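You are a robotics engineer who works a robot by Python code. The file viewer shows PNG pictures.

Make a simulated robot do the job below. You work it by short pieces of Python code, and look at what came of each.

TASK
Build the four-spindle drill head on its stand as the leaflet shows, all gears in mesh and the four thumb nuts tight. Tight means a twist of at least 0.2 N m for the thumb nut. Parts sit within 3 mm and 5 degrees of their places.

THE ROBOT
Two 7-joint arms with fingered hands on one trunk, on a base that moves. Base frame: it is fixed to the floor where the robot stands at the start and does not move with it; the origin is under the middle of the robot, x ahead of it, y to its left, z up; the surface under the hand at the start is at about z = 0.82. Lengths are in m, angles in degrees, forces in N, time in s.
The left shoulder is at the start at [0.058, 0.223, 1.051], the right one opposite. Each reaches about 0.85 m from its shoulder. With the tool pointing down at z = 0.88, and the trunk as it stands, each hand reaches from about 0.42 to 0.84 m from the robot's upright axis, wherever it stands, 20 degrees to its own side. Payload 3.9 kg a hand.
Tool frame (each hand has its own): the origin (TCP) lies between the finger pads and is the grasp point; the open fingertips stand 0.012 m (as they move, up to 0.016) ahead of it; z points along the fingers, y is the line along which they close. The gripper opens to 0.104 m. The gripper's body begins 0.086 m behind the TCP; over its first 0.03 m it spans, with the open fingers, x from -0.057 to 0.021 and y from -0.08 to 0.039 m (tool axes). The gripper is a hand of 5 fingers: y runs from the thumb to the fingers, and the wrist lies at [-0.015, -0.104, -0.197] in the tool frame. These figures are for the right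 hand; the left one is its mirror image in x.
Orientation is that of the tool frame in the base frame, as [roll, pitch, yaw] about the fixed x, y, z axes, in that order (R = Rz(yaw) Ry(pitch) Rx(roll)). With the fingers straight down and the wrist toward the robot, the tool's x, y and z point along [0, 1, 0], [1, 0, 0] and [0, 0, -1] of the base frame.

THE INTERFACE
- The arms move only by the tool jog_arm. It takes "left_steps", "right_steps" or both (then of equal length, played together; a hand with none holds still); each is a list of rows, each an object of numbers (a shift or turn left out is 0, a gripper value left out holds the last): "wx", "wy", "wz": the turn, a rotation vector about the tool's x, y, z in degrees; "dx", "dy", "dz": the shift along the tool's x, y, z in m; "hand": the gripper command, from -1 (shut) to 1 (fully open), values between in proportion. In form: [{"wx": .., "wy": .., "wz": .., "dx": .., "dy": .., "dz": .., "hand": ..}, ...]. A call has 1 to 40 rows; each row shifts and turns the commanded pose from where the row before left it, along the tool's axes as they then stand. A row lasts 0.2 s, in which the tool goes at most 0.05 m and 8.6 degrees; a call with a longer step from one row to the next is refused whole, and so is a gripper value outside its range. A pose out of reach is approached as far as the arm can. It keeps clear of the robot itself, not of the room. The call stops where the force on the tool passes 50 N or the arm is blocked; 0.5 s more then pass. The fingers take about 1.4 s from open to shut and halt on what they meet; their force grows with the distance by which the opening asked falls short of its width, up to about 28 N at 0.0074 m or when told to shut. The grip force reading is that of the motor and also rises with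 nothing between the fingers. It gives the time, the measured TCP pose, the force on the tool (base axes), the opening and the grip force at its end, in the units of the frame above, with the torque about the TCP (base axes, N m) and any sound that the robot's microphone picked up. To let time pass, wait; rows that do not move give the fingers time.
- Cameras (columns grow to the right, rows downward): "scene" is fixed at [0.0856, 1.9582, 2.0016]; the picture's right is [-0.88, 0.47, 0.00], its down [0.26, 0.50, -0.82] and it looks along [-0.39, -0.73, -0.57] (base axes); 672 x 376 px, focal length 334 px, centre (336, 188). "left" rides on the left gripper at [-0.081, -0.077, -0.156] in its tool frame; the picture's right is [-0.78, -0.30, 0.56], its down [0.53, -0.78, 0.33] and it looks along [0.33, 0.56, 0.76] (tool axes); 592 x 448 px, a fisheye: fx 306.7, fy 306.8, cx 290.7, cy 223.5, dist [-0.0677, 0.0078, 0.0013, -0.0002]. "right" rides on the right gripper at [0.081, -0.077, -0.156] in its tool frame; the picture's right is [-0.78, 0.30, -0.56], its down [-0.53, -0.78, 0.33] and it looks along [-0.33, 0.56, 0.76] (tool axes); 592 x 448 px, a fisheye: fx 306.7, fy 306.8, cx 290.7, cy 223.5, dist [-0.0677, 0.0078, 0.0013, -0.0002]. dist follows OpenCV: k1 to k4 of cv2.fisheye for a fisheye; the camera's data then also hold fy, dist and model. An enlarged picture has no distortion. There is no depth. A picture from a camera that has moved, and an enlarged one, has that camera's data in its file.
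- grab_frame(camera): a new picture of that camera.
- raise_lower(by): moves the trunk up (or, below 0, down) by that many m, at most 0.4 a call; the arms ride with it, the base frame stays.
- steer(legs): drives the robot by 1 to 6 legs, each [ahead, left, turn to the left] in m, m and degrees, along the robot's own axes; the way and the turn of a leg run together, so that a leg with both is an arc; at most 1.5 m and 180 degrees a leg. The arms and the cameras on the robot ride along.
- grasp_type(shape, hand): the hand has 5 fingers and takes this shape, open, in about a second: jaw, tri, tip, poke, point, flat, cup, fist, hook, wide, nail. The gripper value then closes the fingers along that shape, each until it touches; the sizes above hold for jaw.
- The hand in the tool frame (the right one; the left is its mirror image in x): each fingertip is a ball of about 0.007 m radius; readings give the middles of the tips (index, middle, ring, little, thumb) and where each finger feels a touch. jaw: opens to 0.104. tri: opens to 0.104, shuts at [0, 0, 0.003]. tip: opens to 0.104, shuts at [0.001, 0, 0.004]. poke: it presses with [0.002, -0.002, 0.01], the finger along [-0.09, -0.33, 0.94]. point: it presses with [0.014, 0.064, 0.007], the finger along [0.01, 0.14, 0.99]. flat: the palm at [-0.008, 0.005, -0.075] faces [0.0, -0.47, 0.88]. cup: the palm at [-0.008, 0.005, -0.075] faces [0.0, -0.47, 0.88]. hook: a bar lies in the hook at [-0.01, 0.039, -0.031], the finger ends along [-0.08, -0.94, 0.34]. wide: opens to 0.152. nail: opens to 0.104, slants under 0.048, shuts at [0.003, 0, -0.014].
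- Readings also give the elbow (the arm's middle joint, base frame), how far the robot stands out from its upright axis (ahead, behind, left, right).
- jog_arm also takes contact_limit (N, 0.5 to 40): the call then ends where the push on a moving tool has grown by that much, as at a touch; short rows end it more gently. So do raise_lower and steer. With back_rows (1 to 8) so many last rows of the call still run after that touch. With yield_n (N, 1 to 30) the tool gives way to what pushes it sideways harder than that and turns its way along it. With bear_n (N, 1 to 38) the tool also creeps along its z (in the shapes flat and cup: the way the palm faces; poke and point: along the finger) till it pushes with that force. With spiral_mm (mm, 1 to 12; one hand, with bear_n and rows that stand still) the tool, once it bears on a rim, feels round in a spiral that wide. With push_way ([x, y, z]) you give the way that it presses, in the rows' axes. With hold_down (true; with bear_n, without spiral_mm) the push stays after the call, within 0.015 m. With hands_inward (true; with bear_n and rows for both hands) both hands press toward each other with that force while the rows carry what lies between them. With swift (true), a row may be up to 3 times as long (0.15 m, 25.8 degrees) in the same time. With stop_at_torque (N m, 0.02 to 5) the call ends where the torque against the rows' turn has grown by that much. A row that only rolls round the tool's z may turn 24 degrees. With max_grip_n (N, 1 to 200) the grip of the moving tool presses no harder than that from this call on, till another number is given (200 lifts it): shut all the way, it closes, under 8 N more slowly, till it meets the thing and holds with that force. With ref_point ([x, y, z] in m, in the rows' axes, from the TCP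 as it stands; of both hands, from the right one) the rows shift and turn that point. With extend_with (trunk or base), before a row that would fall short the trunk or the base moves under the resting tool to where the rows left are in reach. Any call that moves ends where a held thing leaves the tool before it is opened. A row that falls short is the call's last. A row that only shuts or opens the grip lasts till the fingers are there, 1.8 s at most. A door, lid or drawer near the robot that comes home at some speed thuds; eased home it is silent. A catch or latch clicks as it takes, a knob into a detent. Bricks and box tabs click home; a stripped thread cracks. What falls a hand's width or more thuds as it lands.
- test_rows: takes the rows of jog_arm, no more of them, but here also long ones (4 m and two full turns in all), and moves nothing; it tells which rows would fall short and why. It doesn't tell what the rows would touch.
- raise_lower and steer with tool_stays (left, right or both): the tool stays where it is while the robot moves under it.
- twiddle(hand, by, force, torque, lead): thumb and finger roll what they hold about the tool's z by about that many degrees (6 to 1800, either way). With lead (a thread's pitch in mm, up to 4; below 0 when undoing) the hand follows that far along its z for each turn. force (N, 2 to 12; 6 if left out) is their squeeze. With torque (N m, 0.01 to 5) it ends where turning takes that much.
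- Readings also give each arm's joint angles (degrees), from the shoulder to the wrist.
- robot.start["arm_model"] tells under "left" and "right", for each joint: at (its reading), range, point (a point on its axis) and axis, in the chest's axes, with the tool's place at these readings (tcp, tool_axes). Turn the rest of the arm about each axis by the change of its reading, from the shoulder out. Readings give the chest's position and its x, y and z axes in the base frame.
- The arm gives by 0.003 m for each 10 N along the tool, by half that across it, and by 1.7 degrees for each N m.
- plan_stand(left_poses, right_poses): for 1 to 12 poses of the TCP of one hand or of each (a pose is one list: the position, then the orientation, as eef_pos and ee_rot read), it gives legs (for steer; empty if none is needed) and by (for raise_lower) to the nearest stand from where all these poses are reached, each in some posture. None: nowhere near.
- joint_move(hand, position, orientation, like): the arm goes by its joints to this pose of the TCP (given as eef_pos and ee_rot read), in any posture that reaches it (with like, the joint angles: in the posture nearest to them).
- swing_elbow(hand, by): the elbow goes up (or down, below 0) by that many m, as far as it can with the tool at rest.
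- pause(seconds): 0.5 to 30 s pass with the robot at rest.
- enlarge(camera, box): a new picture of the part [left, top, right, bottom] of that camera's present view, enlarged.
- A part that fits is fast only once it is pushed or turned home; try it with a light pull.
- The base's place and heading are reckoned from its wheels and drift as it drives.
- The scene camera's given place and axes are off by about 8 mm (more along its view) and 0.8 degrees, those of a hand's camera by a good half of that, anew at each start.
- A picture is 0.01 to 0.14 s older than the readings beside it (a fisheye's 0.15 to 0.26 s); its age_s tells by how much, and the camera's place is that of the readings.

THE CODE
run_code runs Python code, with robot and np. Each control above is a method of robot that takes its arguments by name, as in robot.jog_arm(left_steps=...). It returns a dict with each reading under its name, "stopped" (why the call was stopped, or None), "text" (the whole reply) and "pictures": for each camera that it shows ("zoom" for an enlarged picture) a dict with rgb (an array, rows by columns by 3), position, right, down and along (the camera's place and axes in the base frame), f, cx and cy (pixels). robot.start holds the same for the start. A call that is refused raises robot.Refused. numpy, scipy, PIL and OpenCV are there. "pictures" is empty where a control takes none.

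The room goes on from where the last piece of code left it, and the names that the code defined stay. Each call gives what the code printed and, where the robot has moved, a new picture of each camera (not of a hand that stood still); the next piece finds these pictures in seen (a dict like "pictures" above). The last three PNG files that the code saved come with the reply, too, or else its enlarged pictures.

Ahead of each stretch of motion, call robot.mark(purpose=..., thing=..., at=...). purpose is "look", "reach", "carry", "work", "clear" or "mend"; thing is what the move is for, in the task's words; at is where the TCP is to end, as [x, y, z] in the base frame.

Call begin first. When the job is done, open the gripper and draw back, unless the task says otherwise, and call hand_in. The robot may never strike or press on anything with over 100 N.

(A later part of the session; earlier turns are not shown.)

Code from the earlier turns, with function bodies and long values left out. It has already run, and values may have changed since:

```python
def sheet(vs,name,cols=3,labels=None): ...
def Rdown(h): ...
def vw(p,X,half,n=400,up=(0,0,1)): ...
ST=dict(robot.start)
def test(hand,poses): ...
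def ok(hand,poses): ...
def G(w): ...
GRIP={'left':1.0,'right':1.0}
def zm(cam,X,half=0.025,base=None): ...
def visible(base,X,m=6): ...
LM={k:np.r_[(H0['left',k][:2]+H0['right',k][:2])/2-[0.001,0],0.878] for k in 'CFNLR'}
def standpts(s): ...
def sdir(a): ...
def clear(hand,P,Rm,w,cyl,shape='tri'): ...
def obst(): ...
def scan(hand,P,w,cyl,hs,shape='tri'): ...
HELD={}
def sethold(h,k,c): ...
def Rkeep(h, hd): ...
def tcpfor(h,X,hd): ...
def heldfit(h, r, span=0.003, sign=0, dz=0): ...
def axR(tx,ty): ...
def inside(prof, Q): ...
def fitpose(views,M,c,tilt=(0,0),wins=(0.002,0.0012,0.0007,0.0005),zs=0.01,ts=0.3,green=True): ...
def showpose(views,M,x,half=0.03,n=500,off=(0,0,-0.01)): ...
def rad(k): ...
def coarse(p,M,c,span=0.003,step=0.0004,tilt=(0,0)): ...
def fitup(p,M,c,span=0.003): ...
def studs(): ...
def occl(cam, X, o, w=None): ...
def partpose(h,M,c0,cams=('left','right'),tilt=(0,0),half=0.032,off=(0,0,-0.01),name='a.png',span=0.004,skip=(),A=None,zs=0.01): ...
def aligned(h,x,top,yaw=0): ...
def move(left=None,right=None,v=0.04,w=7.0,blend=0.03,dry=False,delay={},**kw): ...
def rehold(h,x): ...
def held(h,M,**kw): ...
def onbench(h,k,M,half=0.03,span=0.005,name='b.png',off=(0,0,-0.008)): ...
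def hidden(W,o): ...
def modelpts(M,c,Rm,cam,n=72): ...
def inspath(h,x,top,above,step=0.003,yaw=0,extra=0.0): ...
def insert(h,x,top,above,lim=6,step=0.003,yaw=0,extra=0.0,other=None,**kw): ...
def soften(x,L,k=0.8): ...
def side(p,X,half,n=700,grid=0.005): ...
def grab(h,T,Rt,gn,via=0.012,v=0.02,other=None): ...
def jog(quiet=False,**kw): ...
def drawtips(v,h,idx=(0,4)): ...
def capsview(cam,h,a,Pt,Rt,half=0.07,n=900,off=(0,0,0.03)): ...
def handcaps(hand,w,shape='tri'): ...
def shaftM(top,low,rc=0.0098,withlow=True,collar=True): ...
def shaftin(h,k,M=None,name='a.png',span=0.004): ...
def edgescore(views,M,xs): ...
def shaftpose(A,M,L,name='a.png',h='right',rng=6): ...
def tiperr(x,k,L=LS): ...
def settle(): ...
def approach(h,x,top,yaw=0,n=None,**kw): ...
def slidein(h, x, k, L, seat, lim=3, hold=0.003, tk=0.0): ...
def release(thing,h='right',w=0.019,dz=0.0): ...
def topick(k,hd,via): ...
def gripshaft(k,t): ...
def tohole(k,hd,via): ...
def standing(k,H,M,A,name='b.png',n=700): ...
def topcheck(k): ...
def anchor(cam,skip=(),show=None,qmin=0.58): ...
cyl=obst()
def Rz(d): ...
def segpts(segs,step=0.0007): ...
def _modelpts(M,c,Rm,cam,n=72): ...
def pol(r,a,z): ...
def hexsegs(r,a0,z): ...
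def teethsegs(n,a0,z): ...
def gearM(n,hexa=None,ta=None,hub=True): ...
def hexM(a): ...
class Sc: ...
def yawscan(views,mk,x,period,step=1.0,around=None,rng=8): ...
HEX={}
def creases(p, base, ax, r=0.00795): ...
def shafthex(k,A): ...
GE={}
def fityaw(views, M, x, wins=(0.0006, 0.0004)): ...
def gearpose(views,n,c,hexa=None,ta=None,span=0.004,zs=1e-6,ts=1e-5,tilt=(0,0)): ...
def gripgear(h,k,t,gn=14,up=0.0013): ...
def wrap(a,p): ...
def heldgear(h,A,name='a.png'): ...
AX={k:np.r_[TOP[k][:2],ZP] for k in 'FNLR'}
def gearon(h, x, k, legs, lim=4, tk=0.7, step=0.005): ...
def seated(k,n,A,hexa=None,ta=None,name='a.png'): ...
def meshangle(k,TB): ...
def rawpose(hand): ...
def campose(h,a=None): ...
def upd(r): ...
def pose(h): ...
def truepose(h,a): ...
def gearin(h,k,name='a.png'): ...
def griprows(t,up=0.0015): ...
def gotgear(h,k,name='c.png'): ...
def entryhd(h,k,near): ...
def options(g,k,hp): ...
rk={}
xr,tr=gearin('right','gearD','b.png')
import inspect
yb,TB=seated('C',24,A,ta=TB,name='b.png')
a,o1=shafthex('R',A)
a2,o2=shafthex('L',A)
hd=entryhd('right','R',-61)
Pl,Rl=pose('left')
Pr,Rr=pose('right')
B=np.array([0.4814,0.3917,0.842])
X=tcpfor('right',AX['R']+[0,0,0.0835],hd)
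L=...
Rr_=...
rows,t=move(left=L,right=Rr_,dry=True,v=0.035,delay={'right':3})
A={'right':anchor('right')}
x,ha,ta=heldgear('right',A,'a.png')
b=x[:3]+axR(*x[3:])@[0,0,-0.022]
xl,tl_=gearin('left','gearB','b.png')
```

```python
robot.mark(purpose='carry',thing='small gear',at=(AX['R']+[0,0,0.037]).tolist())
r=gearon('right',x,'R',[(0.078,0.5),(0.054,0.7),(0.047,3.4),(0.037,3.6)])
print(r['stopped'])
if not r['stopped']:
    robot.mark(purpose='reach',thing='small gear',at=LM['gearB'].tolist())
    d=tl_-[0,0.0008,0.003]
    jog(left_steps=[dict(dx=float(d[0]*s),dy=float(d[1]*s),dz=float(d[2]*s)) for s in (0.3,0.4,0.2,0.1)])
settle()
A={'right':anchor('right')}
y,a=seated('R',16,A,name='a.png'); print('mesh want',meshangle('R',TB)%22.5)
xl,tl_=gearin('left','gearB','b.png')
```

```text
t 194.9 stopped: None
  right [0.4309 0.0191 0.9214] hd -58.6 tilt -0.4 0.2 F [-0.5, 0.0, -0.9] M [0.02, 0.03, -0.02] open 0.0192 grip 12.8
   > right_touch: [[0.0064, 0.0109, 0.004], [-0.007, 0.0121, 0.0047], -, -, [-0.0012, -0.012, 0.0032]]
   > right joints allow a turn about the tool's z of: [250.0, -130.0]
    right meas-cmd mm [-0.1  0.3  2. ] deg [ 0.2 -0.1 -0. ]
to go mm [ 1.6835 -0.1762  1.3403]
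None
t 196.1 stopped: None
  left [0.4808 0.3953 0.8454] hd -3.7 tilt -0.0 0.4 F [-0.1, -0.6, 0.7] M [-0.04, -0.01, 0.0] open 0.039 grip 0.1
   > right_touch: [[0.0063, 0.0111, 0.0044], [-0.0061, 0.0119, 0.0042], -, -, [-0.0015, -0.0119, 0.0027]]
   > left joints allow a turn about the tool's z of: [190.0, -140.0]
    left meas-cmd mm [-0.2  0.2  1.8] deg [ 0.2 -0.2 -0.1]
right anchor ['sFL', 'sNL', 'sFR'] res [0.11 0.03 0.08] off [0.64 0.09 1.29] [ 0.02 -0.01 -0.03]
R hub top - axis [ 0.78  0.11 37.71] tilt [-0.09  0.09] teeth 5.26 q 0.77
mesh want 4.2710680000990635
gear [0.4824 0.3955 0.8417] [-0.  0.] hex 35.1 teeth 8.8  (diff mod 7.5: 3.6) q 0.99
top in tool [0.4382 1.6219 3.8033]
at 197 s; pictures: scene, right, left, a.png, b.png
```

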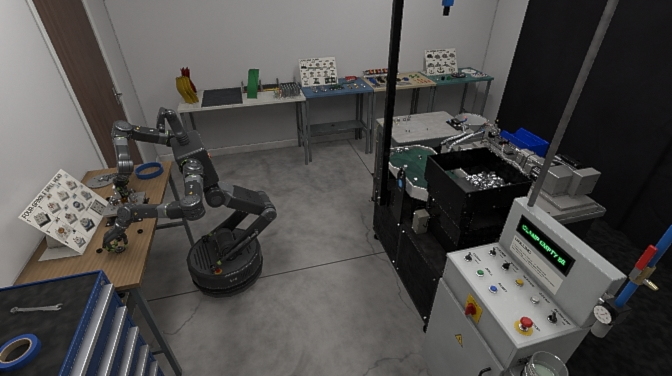

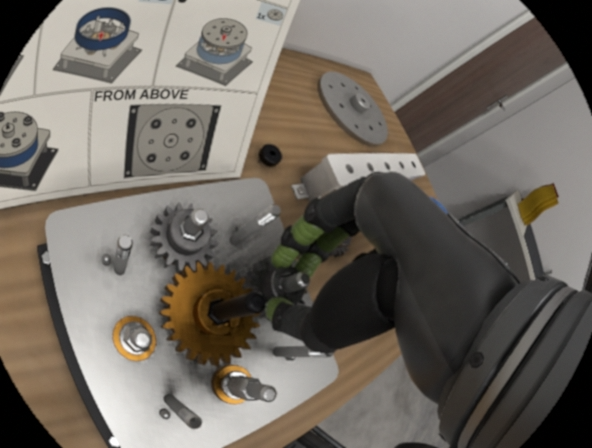

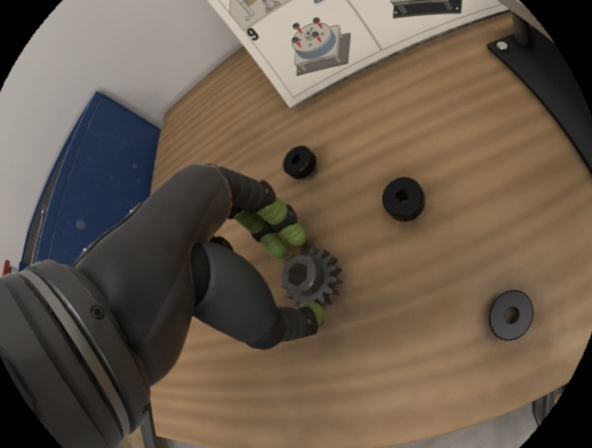

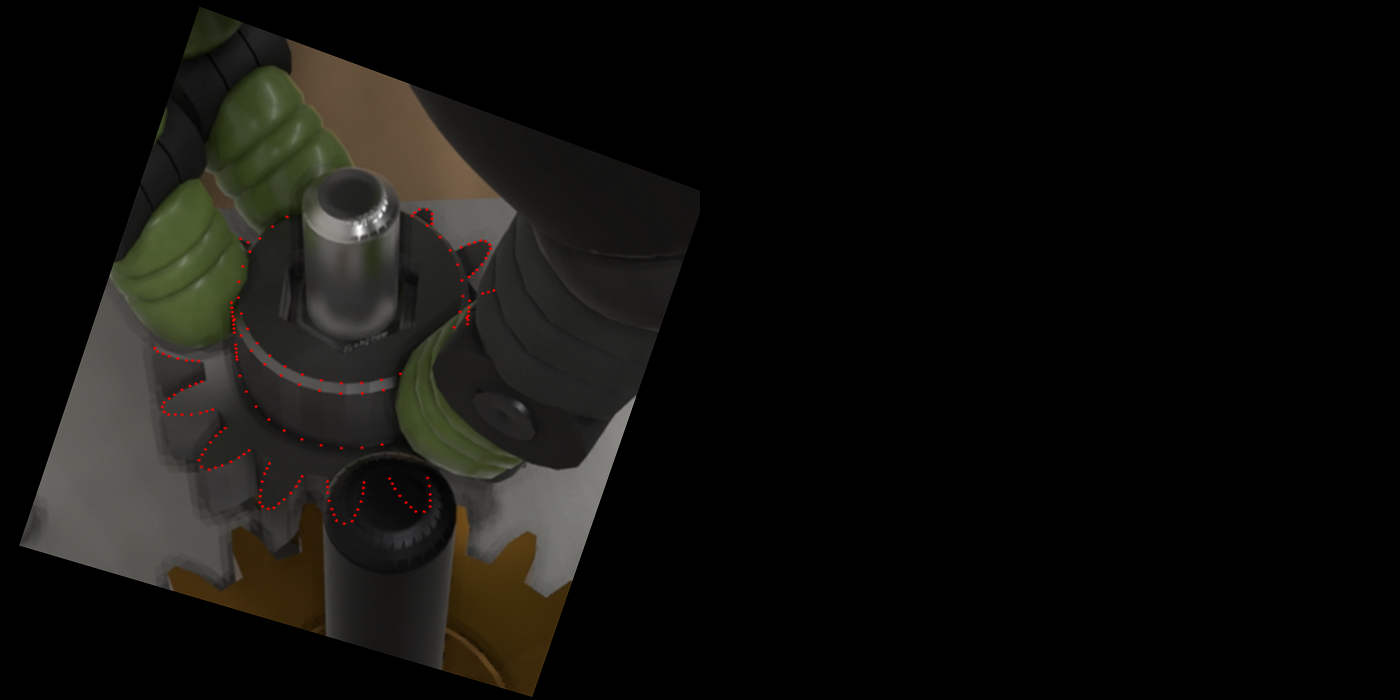

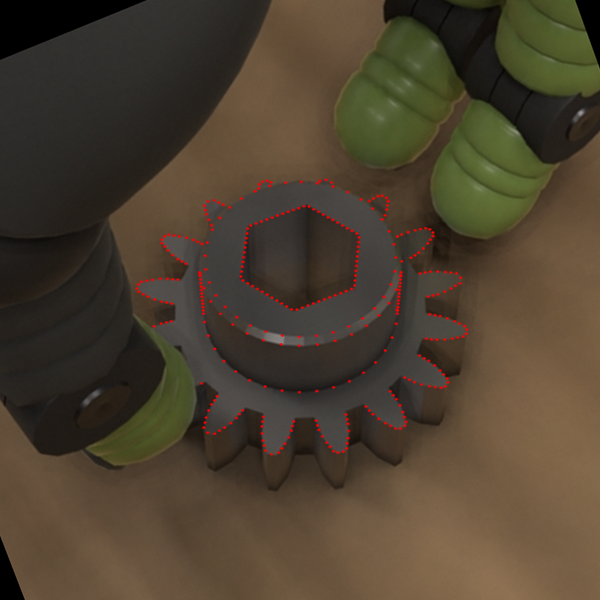

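```python
release('small gear','right',w=0.031,dz=0.0028)
robot.mark(purpose='reach',thing='small gear',at=LM['gearB'].tolist())
r=jog(left_steps=griprows(tl_,up=-0.0005),max_grip_n=13)
settle()
gotgear('left','gearB',name='c.png')
A={'right':anchor('right')}
y,a=seated('R',16,A,name='a.png')
yb,TB=seated('C',24,A,ta=TB,name=None)
a,o1=shafthex('N',A); a2,o2=shafthex('L',A); sheet(o1+o2,'b.png',2)
print(HELD['left'])
```

```text
right meas-cmd mm [-1.   0.9  0. ] deg [ 0.2 -0.1 -0.1]
t 200.5 stopped: None
  left [0.4813 0.3945 0.841 ] hd -3.8 tilt -0.2 0.4 F [-0.1, -1.0, 0.0] M [-0.02, -0.07, -0.03] open 0.0272 grip 9.1
   > left_mean force: [0.14, -0.04, 0.53]
   > left_touch: [[-0.0052, 0.0221, 0.0117], [0.0124, 0.0177, 0.0114], -, -, [0.0016, -0.0221, 0.0103]]
   > right_mean force: [-0.02, 0.05, 0.12]
   > left joints allow a turn about the tool's z of: [190.0, -140.0]
    left meas-cmd mm [-0.7 -1.   1.7] deg [ 0.2 -0.4 -0.2]
gear [0.4818 0.3946 0.8415] [-0.  0.] hex 35.2 teeth 9.5  (diff mod 7.5: 4.2) q 0.97
top in tool [ 0.0275  0.6034 -0.458 ]
right anchor ['sFL', 'sNL', 'sFR'] res [0.05 0.03 0.03] off [ 1.47 -0.91  0.8 ] [-0.   -0.01 -0.  ]
R hub top - axis [ 0.94  1.89 37.02] tilt [2.36 0.88] teeth 3.24 q 0.75
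C hub top - axis [-0.17 -0.31 33.18] tilt [0.09 0.06] teeth 13.26 q 0.92
hex N 51.5 [(np.float64(51.5), np.float64(3.8))] top off [ 0.34 -0.1   0.46]
hex L 14.5 [(np.float64(14.5), np.float64(2.2))] top off [ 0.03 -0.65  0.73]
{'k': 'gearB', 't': array([ 0.    ,  0.0006, -0.0005]), 'Rg': array([[ 0.0668,  0.9978,  0.0038],
       [ 0.9977, -0.0668,  0.0072],
       [ 0.0074,  0.0034, -1.    ]]), 'hd': np.float64(-3.830032028934447), 'hex': np.float64(39.054312130956895), 'ta': np.float64(13.29286940989655)}
at 201 s; pictures: scene, right, left, c.png, a.png, b.png
```

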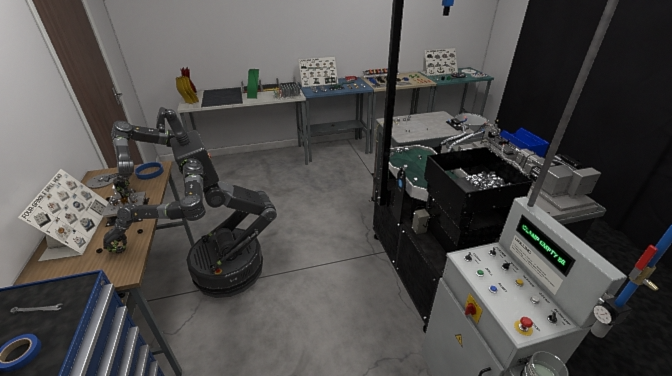

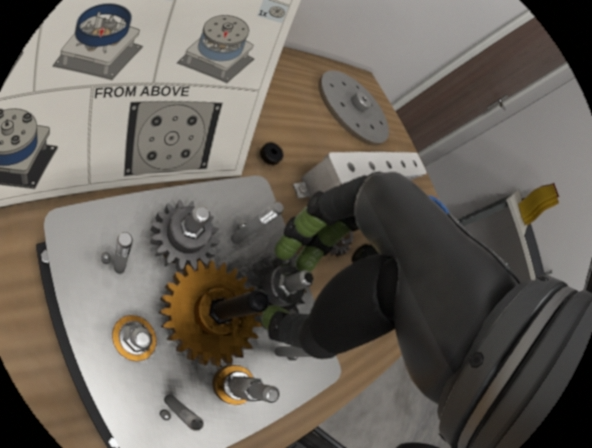

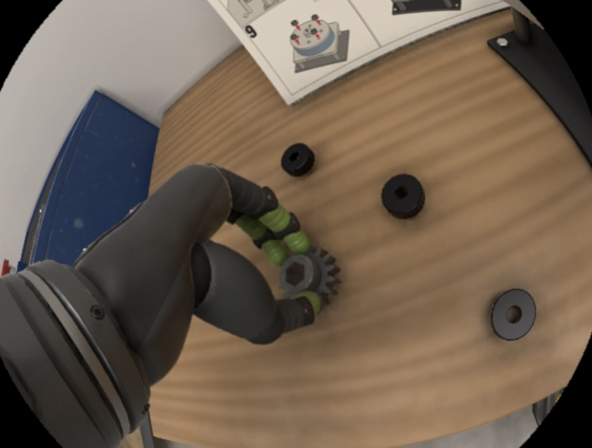

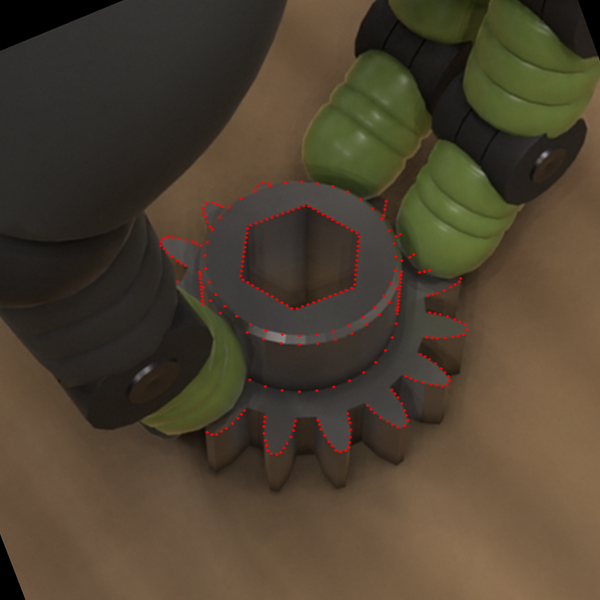

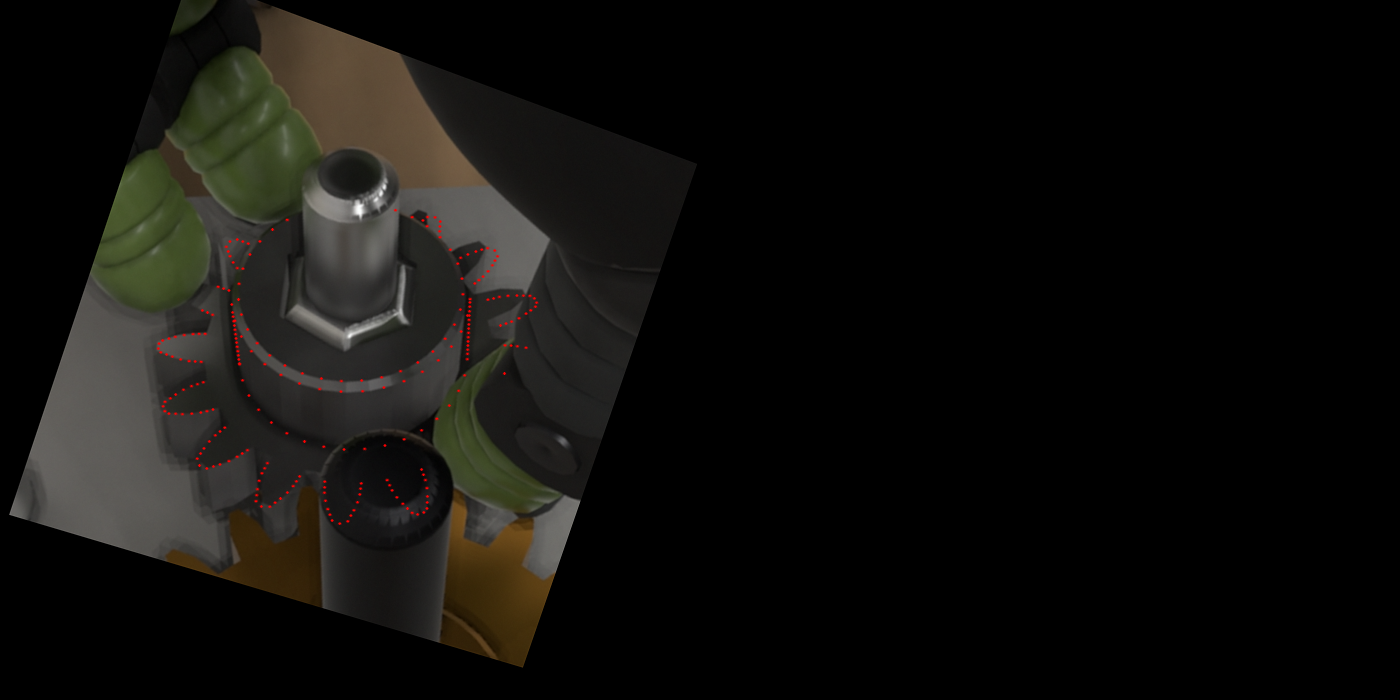

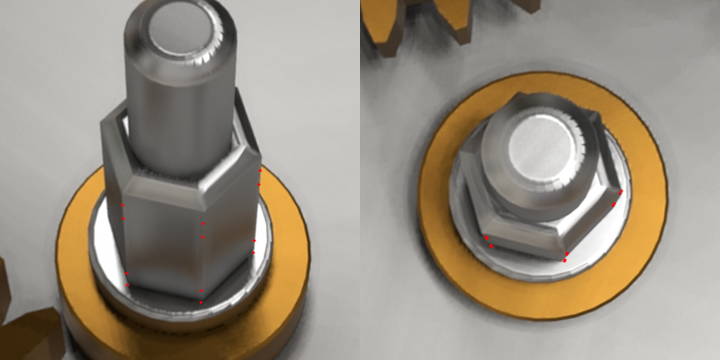

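```python
robot.mark(purpose='mend',thing='small gear',at=(pose('left')[0]+[0,0,0.0013]).tolist())
r=jog(left_steps=[dict(hand=G(0.031)),dict(dz=-0.0014),dict(dx=0.0),dict(hand=-1.0)],max_grip_n=13)
settle()
gotgear('left','gearB',name='c.png')
print(HELD['left'])
```

```text
t 202.7 stopped: None
  left [0.4808 0.3948 0.8425] hd -3.8 tilt -0.0 0.5 F [1.4, 0.5, 1.1] M [0.0, 0.01, 0.01] open 0.0237 grip 13.0
   > left_mean force: [0.29, 0.0, 0.29]
   > left_touch: [[-0.0064, 0.02, 0.0108], [0.0105, 0.0167, 0.0107], -, -, [0.0027, -0.0232, 0.0109]]
   > right_mean force: [0.06, -0.15, -0.05]
   > left joints allow a turn about the tool's z of: [190.0, -140.0]
    left meas-cmd mm [-1.1 -0.7  1.7] deg [ 0.2 -0.2 -0.2]
gear [0.4794 0.3942 0.8426] [-0. -0.] hex 35.2 teeth 8.8  (diff mod 7.5: 3.6) q 0.97
top in tool [-0.6368 -1.3737 -0.1043]
{'k': 'gearB', 't': array([-0.0006, -0.0014, -0.0001]), 'Rg': array([[ 0.0668,  0.9978,  0.0008],
       [ 0.9977, -0.0668,  0.009 ],
       [ 0.009 ,  0.0002, -1.    ]]), 'hd': np.float64(-3.82939748942629), 'hex': np.float64(39.01120928664079), 'ta': np.float64(12.610633112237657)}
at 203 s; pictures: scene, left, c.png
```

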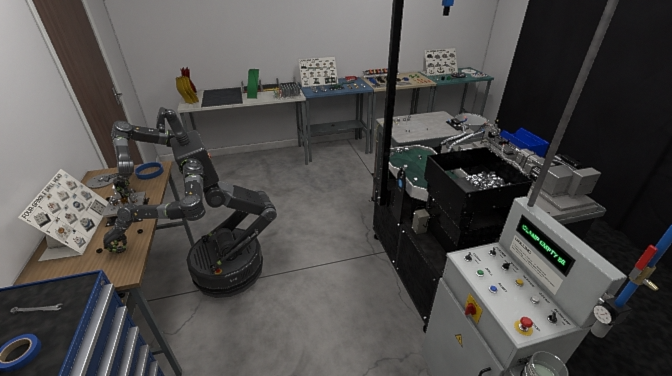

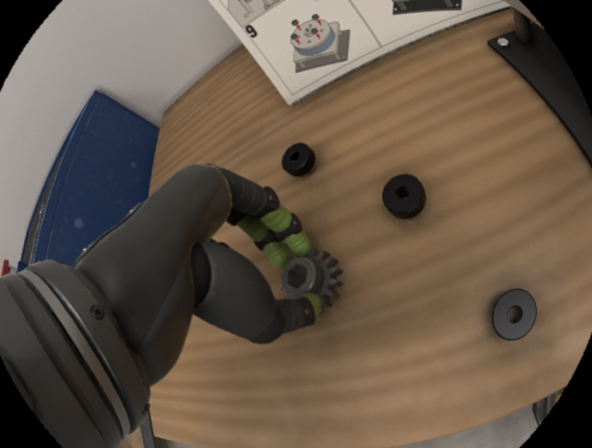

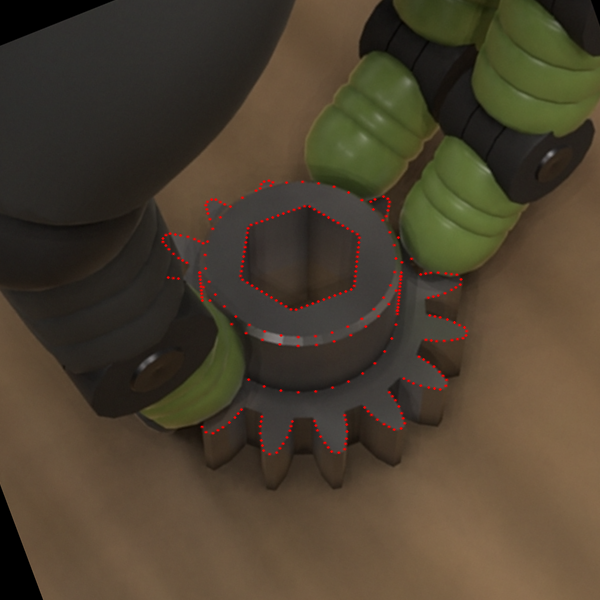

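```python
def gearfree(h,k):
    g=GE[k]; P,Rm=pose(h); c=P+Rm@HELD[h]['t'] if HELD.get(h,{}).get('k')==k else LM[k]
    p=zm(h,c-[0,0,0.01],0.04); x,ha,ta=gearpose([p],g['n'],c,g['hex'],g['ta'],zs=0.02,ts=0.2); t=Rm.T@(x[:3]-P); print('free top in tool',t*1000,'tilt',np.degrees(x[3:])); return p,x,t
p,x_,t_=gearfree('left','gearB')
print(ST['left_touch'], ST.get('left_tips'), [k for k in ST if k.startswith('left')])
P,Rm=pose('left')
sheet([vw(p,P+Rm@[0,-0.02,0.008],0.018,700),vw(p,P+Rm@[0.003,0.018,0.008],0.02,700)],'a.png',2)
```

```text
gear [0.4794 0.3942 0.8425] [-0.13 -0.01] hex 35.0 teeth 8.8  (diff mod 7.5: 3.8) q 0.97
free top in tool [-0.6266 -1.3464 -0.0337] tilt [-0.1272 -0.0093]
[[-0.0061, 0.0204, 0.0104], [0.0114, 0.0168, 0.0107], None, None, [0.0022, -0.0227, 0.0111]] None ['left_eef_pos', 'left_ee_rot', 'left_force', 'left_moment', 'left_opening', 'left_gripper_force', 'left_shape', 'left_fingertips', 'left_joint angles', 'left_elbow', "left joints allow a turn about the tool's z of", 'left_touch', 'left_mean force']
at 203 s; pictures: a.png
```

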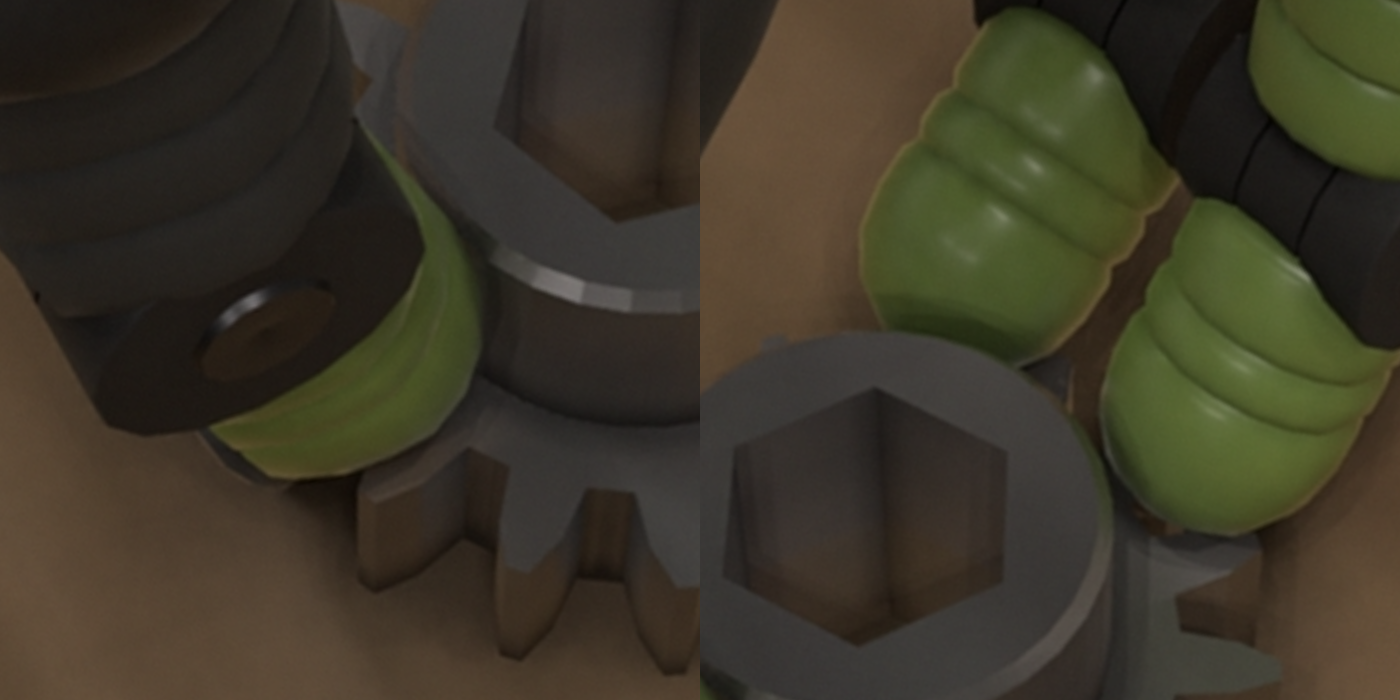

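```python
print(ST['left_fingertips'])
robot.mark(purpose='mend',thing='small gear',at=(pose('left')[0]+[0,0,0.0008]).tolist())
r=jog(left_steps=[dict(hand=G(0.031)),dict(dz=-0.0009,dx=-0.0005,dy=-0.0005,wz=3.0),dict(dx=0.0),dict(hand=-1.0)],max_grip_n=13)
settle(); print(ST['left_opening'],ST['left_touch'],ST['left_fingertips'])
gotgear('left','gearB',name='c.png')
p,x_,t_=gearfree('left','gearB')
```

```text
[[-0.0089, 0.0193, 0.0041], [0.008, 0.0187, 0.0042], [0.0258, -0.0054, -0.063], [0.0362, -0.0076, -0.0692], [0.0003, -0.022, 0.0034]]
t 205.4 stopped: None
  left [0.4808 0.3944 0.8419] hd -6.6 tilt 0.0 0.4 F [-0.3, 0.1, 1.3] M [0.0, 0.04, 0.01] open 0.0262 grip 12.8
   > left_mean force: [0.28, -0.16, 0.42]
   > left_touch: [[-0.0127, 0.0185, 0.0106], [0.0048, 0.0189, 0.0117], -, -, [0.0011, -0.0236, 0.0094]]
   > right_mean force: [-0.04, 0.36, 0.03]
   > left joints allow a turn about the tool's z of: [190.0, -150.0]
    left meas-cmd mm [-0.6 -0.6  0.3] deg [ 0.1 -0.1  0. ]
0.0225 [[-0.012, 0.0168, 0.0124], [0.0037, 0.0197, 0.0121], None, None, [0.0018, -0.0223, 0.0107]] [[-0.0088, 0.0165, 0.0046], [0.008, 0.0222, 0.0043], [0.0247, -0.0066, -0.0613], [0.0359, -0.0068, -0.0665], [0.0007, -0.0218, 0.0029]]
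gear [0.4794 0.3948 0.8417] [-0.  0.] hex 34.5 teeth 8.4  (diff mod 7.5: 3.9) q 0.98
top in tool [ 0.0546 -1.6051  0.5244]
gear [0.4793 0.3948 0.8417] [-0.09  0.17] hex 34.6 teeth 8.3  (diff mod 7.5: 3.7) q 0.98
free top in tool [ 0.0284 -1.6303  0.5108] tilt [-0.0892  0.1735]
at 206 s; pictures: scene, c.png
```

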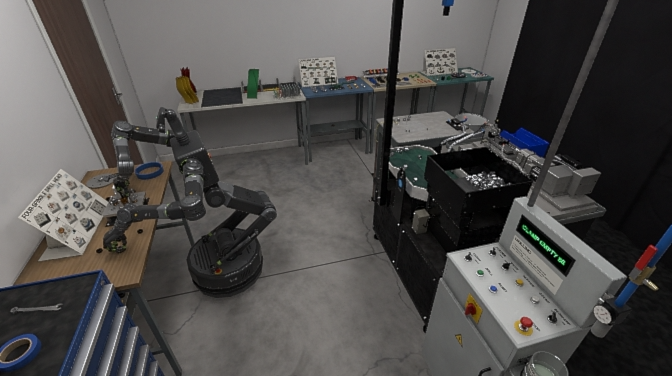

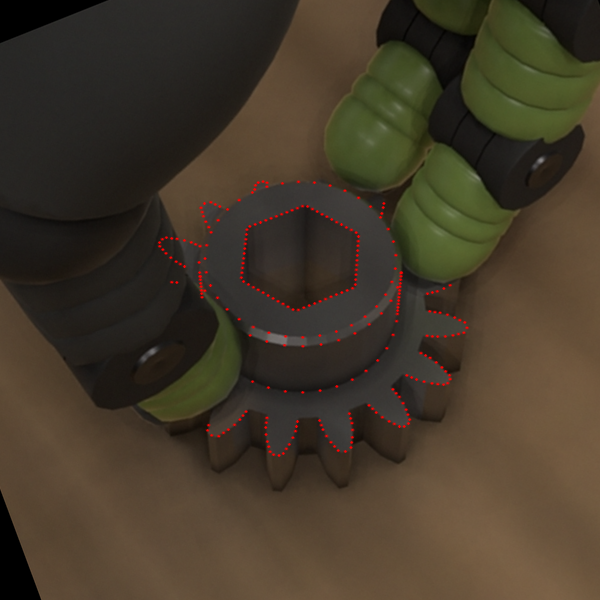

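```python
robot.mark(purpose='mend',thing='small gear',at=(pose('left')[0]+[0,0,0.0012]).tolist())
r=jog(left_steps=[dict(hand=G(0.032)),dict(dz=-0.0013,dy=-0.0005),dict(dx=0.0),dict(hand=-1.0)],max_grip_n=13)
settle(); print(ST['left_opening'],ST['left_touch'],ST['left_fingertips'])
gotgear('left','gearB',name='c.png')
p,x_,t_=gearfree('left','gearB')
```

```text
t 208.2 stopped: None
  left [0.4794 0.3947 0.8436] hd -6.7 tilt 0.0 0.3 F [-0.7, 0.1, -0.1] M [-0.02, -0.01, 0.03] open 0.0195 grip 12.8
   > left_mean force: [0.07, 0.37, 0.15]
   > left_touch: [[-0.0063, 0.0127, 0.0038], [0.0062, 0.0119, 0.0036], -, -, [-0.0007, -0.0113, 0.0033]]
   > right_mean force: [-0.04, 0.2, 0.0]
   > left joints allow a turn about the tool's z of: [190.0, -150.0]
    left meas-cmd mm [-1.5 -0.4  0.7] deg [ 0.1 -0.1 -0.1]
0.0189 [[-0.0071, 0.0126, 0.0042], [0.0065, 0.0106, 0.004], None, None, [-0.0002, -0.0118, 0.0033]] [[-0.0091, 0.0159, 0.0037], [0.0089, 0.0157, 0.0039], [0.0237, -0.0066, -0.0625], [0.0355, -0.0085, -0.0676], [0.0002, -0.0179, 0.0036]]
gear [0.4806 0.3945 0.8419] [0. 0.] hex 35.8 teeth 9.6  (diff mod 7.5: 3.8) q 0.97
top in tool [-0.0173  0.9402  1.6151]
gear [0.4807 0.3945 0.8419] [0.21 0.59] hex 36.0 teeth 9.8  (diff mod 7.5: 3.7) q 0.98
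free top in tool [0.0111 1.0671 1.6751] tilt [0.2086 0.5914]
at 209 s; pictures: scene, left, c.png
```

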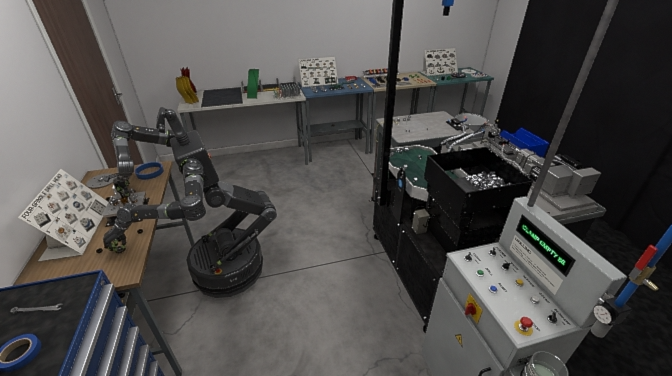

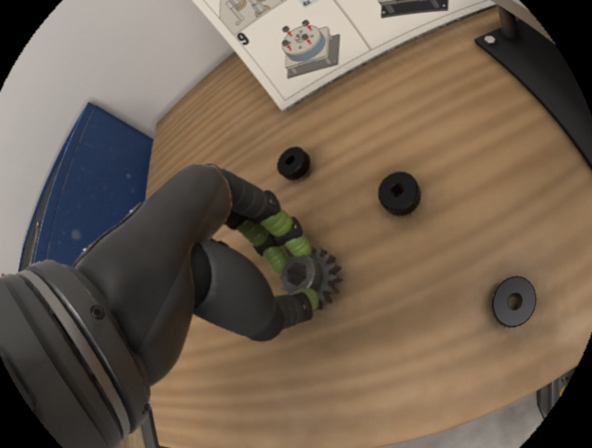

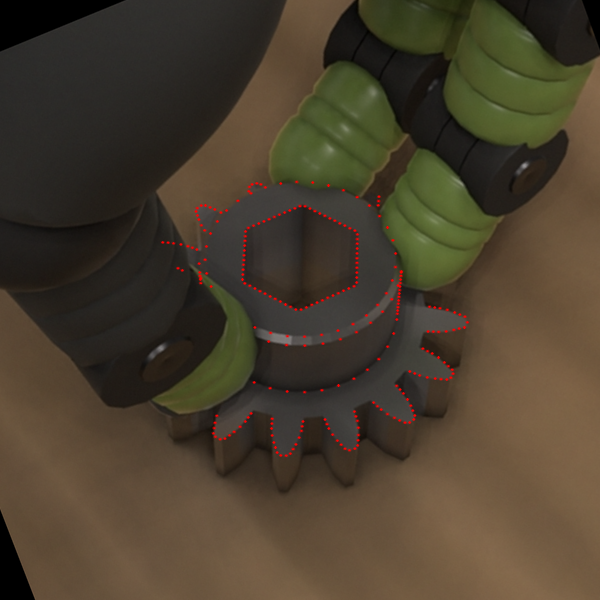

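```python
robot.mark(purpose='carry',thing='small gear',at=(AX['L']+[0,0,0.083]).tolist())
r=jog(left_steps=[dict(dz=-0.002),dict(dz=-0.003),dict(dz=-0.003)])
settle(); p,x_,t_=gearfree('left','gearB'); print(ST['left_opening'],ST['left_touch'])
hd=entryhd('left','L',37); print(hd,'twist',wrap(meshangle('L',TB)-(HELD['left']['ta']+hd),22.5))
scan('left',AX['L']+[0,0,0.035],0.031,{k:v for k,v in cyl.items() if k!='L'},range(15,65,5))
print(rk)
C_=np.array([0.4205,-0.1371,0.842])
for sh in ('tip','tri','nail'):
    try: scan('right',C_,0.04,rk,range(-100,30,8),sh)
    except Exception as e: print(sh,e)
scan('right',AX['N']+[0,0,0.041],0.031,{k:v for k,v in cyl.items() if k!='N'},range(-100,70,8),'tip')
scan('right',AX['N']+[0,0,0.041],0.031,{k:v for k,v in cyl.items() if k!='N'},range(-100,70,8),'tri')
scan('left',AX['N']+[0,0,0.041],0.031,{k:v for k,v in cyl.items() if k!='N'},range(-124,70,8),'tri')
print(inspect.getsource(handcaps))
```

```text
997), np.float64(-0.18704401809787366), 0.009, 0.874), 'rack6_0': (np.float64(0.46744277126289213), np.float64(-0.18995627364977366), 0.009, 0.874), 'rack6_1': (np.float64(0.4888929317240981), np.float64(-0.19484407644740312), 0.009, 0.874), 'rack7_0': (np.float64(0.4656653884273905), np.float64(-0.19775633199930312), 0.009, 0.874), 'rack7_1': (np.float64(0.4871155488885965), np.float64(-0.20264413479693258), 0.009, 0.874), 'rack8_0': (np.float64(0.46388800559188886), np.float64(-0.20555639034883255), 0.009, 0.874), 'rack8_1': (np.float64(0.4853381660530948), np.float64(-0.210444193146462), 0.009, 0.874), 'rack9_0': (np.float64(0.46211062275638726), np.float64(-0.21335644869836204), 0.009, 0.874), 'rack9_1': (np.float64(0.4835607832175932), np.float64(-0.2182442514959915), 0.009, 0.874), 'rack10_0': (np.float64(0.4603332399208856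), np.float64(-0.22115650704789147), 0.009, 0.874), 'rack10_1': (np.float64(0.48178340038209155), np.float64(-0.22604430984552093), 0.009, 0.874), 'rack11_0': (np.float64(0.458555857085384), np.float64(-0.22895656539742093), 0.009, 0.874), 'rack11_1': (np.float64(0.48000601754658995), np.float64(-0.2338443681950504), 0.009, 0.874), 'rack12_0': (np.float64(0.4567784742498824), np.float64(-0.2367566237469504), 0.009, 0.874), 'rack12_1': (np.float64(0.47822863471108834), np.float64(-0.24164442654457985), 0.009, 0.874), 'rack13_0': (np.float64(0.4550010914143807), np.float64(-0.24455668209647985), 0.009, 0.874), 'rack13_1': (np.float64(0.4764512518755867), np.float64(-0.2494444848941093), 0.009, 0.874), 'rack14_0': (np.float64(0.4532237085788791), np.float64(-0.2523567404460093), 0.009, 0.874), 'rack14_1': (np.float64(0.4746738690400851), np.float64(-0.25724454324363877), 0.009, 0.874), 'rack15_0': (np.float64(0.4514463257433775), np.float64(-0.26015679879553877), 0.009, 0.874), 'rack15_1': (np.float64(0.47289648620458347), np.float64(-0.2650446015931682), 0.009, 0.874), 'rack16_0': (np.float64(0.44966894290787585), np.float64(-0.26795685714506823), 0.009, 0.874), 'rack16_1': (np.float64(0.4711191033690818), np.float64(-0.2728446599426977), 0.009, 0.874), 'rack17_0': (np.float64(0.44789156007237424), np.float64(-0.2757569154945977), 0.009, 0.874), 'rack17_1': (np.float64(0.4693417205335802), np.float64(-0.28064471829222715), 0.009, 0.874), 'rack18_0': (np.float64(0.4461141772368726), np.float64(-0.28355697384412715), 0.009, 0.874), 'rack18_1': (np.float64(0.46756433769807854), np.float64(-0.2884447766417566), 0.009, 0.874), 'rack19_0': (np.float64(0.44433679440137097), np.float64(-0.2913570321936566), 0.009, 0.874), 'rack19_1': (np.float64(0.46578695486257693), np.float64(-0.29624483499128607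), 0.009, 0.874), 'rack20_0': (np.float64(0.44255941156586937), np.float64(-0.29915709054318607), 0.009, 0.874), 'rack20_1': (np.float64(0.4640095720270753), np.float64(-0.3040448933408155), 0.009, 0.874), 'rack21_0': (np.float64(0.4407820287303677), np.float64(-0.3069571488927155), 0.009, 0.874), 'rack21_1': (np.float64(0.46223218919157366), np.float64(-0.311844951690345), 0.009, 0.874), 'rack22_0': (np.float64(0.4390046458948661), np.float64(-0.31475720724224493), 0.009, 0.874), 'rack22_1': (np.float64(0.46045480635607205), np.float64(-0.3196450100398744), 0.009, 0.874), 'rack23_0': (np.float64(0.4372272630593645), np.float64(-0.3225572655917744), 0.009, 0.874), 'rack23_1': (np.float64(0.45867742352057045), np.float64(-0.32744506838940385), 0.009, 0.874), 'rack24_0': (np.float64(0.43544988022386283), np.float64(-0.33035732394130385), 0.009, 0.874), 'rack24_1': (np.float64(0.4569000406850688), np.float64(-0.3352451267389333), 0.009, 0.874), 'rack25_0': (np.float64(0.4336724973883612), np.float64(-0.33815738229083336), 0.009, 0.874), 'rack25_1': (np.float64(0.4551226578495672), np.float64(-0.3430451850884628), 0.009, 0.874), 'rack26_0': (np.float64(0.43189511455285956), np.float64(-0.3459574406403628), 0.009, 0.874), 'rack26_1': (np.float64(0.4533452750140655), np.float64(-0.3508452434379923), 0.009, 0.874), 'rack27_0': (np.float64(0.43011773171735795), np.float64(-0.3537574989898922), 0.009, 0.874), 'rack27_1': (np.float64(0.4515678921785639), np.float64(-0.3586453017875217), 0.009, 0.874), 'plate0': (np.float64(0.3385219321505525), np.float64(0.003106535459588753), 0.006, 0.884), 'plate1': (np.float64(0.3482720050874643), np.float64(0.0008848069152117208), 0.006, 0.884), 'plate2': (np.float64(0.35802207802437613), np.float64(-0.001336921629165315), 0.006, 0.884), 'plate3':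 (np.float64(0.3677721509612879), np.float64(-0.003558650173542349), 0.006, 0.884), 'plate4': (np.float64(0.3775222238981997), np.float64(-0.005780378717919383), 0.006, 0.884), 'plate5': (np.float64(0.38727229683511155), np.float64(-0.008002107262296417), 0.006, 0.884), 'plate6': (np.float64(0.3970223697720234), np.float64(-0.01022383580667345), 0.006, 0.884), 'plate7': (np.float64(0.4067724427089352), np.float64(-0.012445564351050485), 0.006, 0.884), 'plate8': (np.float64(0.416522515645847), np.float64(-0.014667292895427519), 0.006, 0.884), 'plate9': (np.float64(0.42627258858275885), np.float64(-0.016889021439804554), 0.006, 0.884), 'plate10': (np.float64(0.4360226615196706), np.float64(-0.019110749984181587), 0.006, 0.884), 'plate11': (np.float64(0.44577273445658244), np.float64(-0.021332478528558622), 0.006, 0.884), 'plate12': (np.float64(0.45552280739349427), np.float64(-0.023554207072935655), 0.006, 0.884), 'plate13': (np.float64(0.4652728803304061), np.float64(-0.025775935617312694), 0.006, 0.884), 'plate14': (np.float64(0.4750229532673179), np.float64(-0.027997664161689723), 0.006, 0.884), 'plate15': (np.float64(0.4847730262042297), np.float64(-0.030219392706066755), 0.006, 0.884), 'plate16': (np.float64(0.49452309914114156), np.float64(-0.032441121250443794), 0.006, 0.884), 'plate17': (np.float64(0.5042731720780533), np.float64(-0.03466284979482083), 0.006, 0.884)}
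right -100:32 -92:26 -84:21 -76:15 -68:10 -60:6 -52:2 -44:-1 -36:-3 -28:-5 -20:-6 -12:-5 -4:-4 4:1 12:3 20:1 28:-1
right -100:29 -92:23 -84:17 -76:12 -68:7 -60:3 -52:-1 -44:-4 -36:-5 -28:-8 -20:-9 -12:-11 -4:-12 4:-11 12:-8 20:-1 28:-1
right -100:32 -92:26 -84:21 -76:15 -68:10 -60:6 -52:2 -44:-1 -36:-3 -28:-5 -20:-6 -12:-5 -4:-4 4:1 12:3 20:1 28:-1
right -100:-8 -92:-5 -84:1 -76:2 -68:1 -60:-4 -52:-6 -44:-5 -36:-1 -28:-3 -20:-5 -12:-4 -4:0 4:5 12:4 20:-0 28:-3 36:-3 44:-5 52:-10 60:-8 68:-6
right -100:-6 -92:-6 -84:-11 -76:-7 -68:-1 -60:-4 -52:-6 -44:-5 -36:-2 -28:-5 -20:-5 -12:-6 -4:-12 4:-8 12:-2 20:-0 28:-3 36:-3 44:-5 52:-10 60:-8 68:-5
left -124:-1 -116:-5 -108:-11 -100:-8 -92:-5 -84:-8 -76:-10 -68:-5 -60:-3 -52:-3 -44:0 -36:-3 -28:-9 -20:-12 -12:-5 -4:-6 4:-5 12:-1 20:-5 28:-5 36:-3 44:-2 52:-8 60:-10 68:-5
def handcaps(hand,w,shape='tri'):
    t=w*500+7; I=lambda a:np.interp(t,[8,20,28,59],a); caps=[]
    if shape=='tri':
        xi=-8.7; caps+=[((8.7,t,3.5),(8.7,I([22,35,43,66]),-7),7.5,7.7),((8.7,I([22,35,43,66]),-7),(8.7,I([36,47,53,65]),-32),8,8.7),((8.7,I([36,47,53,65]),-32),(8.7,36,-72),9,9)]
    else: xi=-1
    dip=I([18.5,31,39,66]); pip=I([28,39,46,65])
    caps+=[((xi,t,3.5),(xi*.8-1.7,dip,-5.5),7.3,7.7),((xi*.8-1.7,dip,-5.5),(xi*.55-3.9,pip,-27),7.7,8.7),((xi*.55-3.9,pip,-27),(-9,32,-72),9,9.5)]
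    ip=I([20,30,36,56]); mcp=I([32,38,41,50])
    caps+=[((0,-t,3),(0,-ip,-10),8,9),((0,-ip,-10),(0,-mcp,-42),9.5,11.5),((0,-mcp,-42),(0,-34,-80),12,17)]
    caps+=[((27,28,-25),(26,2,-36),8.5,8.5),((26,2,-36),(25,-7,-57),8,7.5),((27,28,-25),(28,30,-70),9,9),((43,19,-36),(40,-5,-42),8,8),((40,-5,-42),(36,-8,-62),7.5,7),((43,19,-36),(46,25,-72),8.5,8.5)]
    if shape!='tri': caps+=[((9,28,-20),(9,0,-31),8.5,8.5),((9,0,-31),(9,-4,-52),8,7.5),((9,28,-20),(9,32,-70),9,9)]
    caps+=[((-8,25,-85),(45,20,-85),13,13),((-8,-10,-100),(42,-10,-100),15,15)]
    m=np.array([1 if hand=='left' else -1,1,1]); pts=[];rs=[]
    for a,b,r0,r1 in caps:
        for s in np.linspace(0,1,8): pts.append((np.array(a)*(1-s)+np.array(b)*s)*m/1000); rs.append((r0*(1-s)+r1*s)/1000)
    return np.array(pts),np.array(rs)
at 210 s; pictures: scene, left, 1856_zoom.png
```

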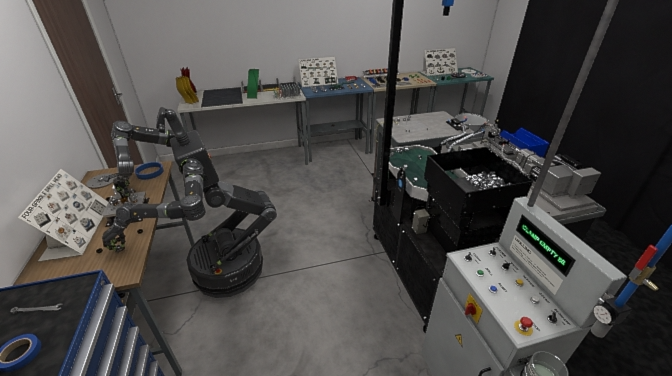

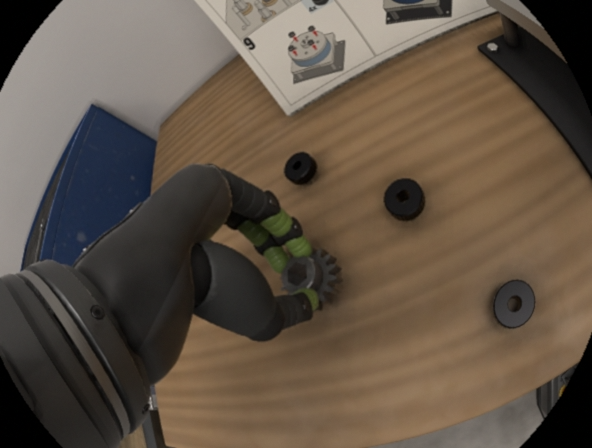

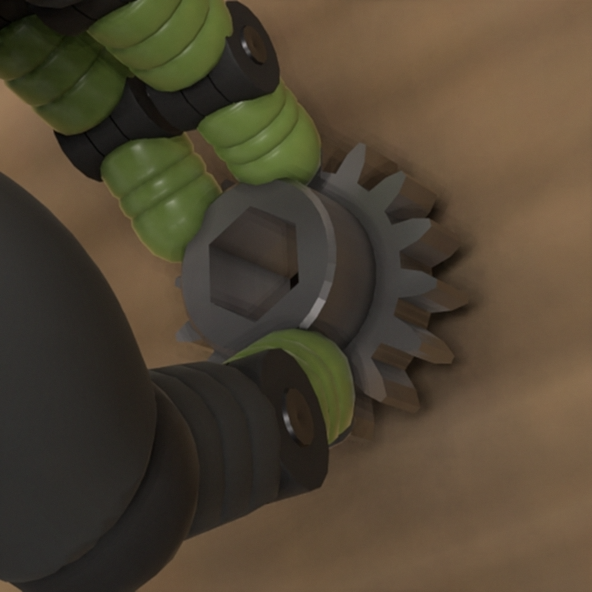

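```python
print(t_*1000,ST['left_opening'],ST['left_touch'],pose('left')[0])
print(hd,'twist',wrap(meshangle('L',TB)-(HELD['left']['ta']+hd),22.5))
scan('left',AX['L']+[0,0,0.035],0.031,{k:v for k,v in cyl.items() if k!='L'},range(15,65,5))
HEX['N']=52.0; HEX['L']=13.3
options('gearC','N',7)
for hh in (-100,-93,-85,-45,-25,7,20,35):
    print(hh, ok('right',[(np.array([0.4205,-0.1371,0.95]),Rdown(hh)),(np.array([0.4205,-0.1371,0.842]),Rdown(hh))]))
for z in (0.041,0.045,0.049,0.053):
    scan('right',AX['N']+[0,0,z],0.029,{k:v for k,v in cyl.items() if k!='N'},range(-88,70,6),'tip')
```

```text
[-0.095   0.9713  1.817 ] 0.0188 [[-0.0066, 0.0121, 0.0041], [0.0063, 0.0107, 0.004], None, None, [0.0002, -0.012, 0.0031]] [0.4815 0.3949 0.8519]
30.26241287570467 twist 2.6411820103469097
left 15:2 20:5 25:8 30:12 35:15 40:12 45:9 50:5 55:2 60:-1
gearC N [(87.2, 'twist', 8.6), (42.2, 'twist', -6.4), (-25.3, 'twist', 1.1)]
-100 ok
-93 ok
-85 ok
-45 ok
-25 ok
7 ok
20 ok
35 ok
right -88:-2 -82:2 -76:2 -70:2 -64:-2 -58:-5 -52:-6 -46:-5 -40:-3 -34:1 -28:-2 -22:-4 -16:-4 -10:-2 -4:1 2:5 8:5 14:3 20:-0 26:-3 32:-3 38:-2 44:-5 50:-9 56:-10 62:-7 68:-5
right -88:-1 -82:2 -76:2 -70:2 -64:1 -58:-1 -52:-2 -46:-2 -40:-0 -34:1 -28:-2 -22:-4 -16:-4 -10:-2 -4:1 2:5 8:6 14:3 20:-0 26:-2 32:-3 38:-2 44:-5 50:-8 56:-8 62:-7 68:-4
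right -88:-0 -82:3 -76:3 -70:4 -64:4 -58:2 -52:2 -46:2 -40:3 -34:1 -28:-2 -22:-4 -16:-4 -10:-2 -4:1 2:5 8:6 14:3 20:0 26:-2 32:-3 38:-2 44:-3 50:-4 56:-4 62:-4 68:-3
right -88:0 -82:3 -76:6 -70:6 -64:7 -58:6 -52:6 -46:6 -40:5 -34:1 -28:-2 -22:-4 -16:-4 -10:-2 -4:1 2:5 8:6 14:4 20:0 26:-2 32:-3 38:-2 44:0 50:-0 56:-0 62:-2 68:-2
at 210 s; pictures: scene
```

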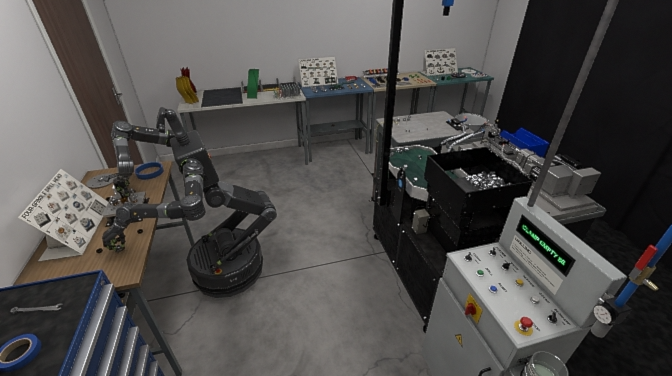

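```python
scan('right',AX['N']+[0,0,0.036],0.031,{k:v for k,v in cyl.items() if k!='N'},range(-180,-110,5),'tri')
C_=np.array([0.4205,-0.1371,0.842])
for hh in (-110,-120,-130,-140,-150,-160):
    print(hh, ok('right',[(np.r_[AX['R'][:2],1.0],Rdown(-60)),(np.r_[AX['N'][:2],1.0],Rdown(-100)),(np.r_[AX['N'][:2],0.98],Rdown(hh)),(AX['N']+[0,0,0.036],Rdown(hh))]))
print(test('right',[(np.r_[AX['R'][:2],1.0],Rdown(-60)),(np.r_[AX['N'][:2],1.0],Rdown(-100)),(np.r_[AX['N'][:2],0.98],Rdown(-145)),(AX['N']+[0,0,0.036],Rdown(-145))]))
print(ST['right_joint angles'])
options('gearC','N',-148)
```

```text
right -180:-2 -175:0 -170:3 -165:6 -160:10 -155:13 -150:14 -145:11 -140:8 -135:4 -130:2 -125:-1 -120:-4 -115:-7
-110 2: the arm w:009
-120 ow 2: the ar:009
-130 ow 2: the ar:009
-140 ow 2: the ar:009
-150 ow 2: the ar:009
-160 ow 2: the ar:009
{'stopped': None, 'text': "right hand would fall short: row 2, 3, 4 (row 2: the arm would meet the robot's body; short by 0.009 m and 5.0 degrees; another posture of the arm reaches the last pose; with extend_with the robot looks for a place from which the rows are in reach)\nright fingertips at the last pose, as now bent (base frame): [[0.378, 0.056, 0.918], [0.368, 0.071, 0.918], [0.382, 0.101, 0.978], [0.377, 0.11, 0.984], [0.41, 0.09, 0.919]]", 'right hand would fall short': "row 2, 3, 4 (row 2: the arm would meet the robot's body; short by 0.009 m and 5.0 degrees; another posture of the arm reaches the last pose; with extend_with the robot looks for a place from which the rows are in reach)", 'right fingertips at the last pose, as now bent (base frame)': [[0.378, 0.056, 0.918], [0.368, 0.071, 0.918], [0.382, 0.101, 0.978], [0.377, 0.11, 0.984], [0.41, 0.09, 0.919]], 'pictures': {}}
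[125.9, -1.5, -104.3, 97.4, -82.7, 105.8, -29.3]
gearC N [(-67.8, 'twist', 8.6), (-112.8, 'twist', -6.4), (-180.3, 'twist', 1.1)]
at 210 s; pictures: scene
```

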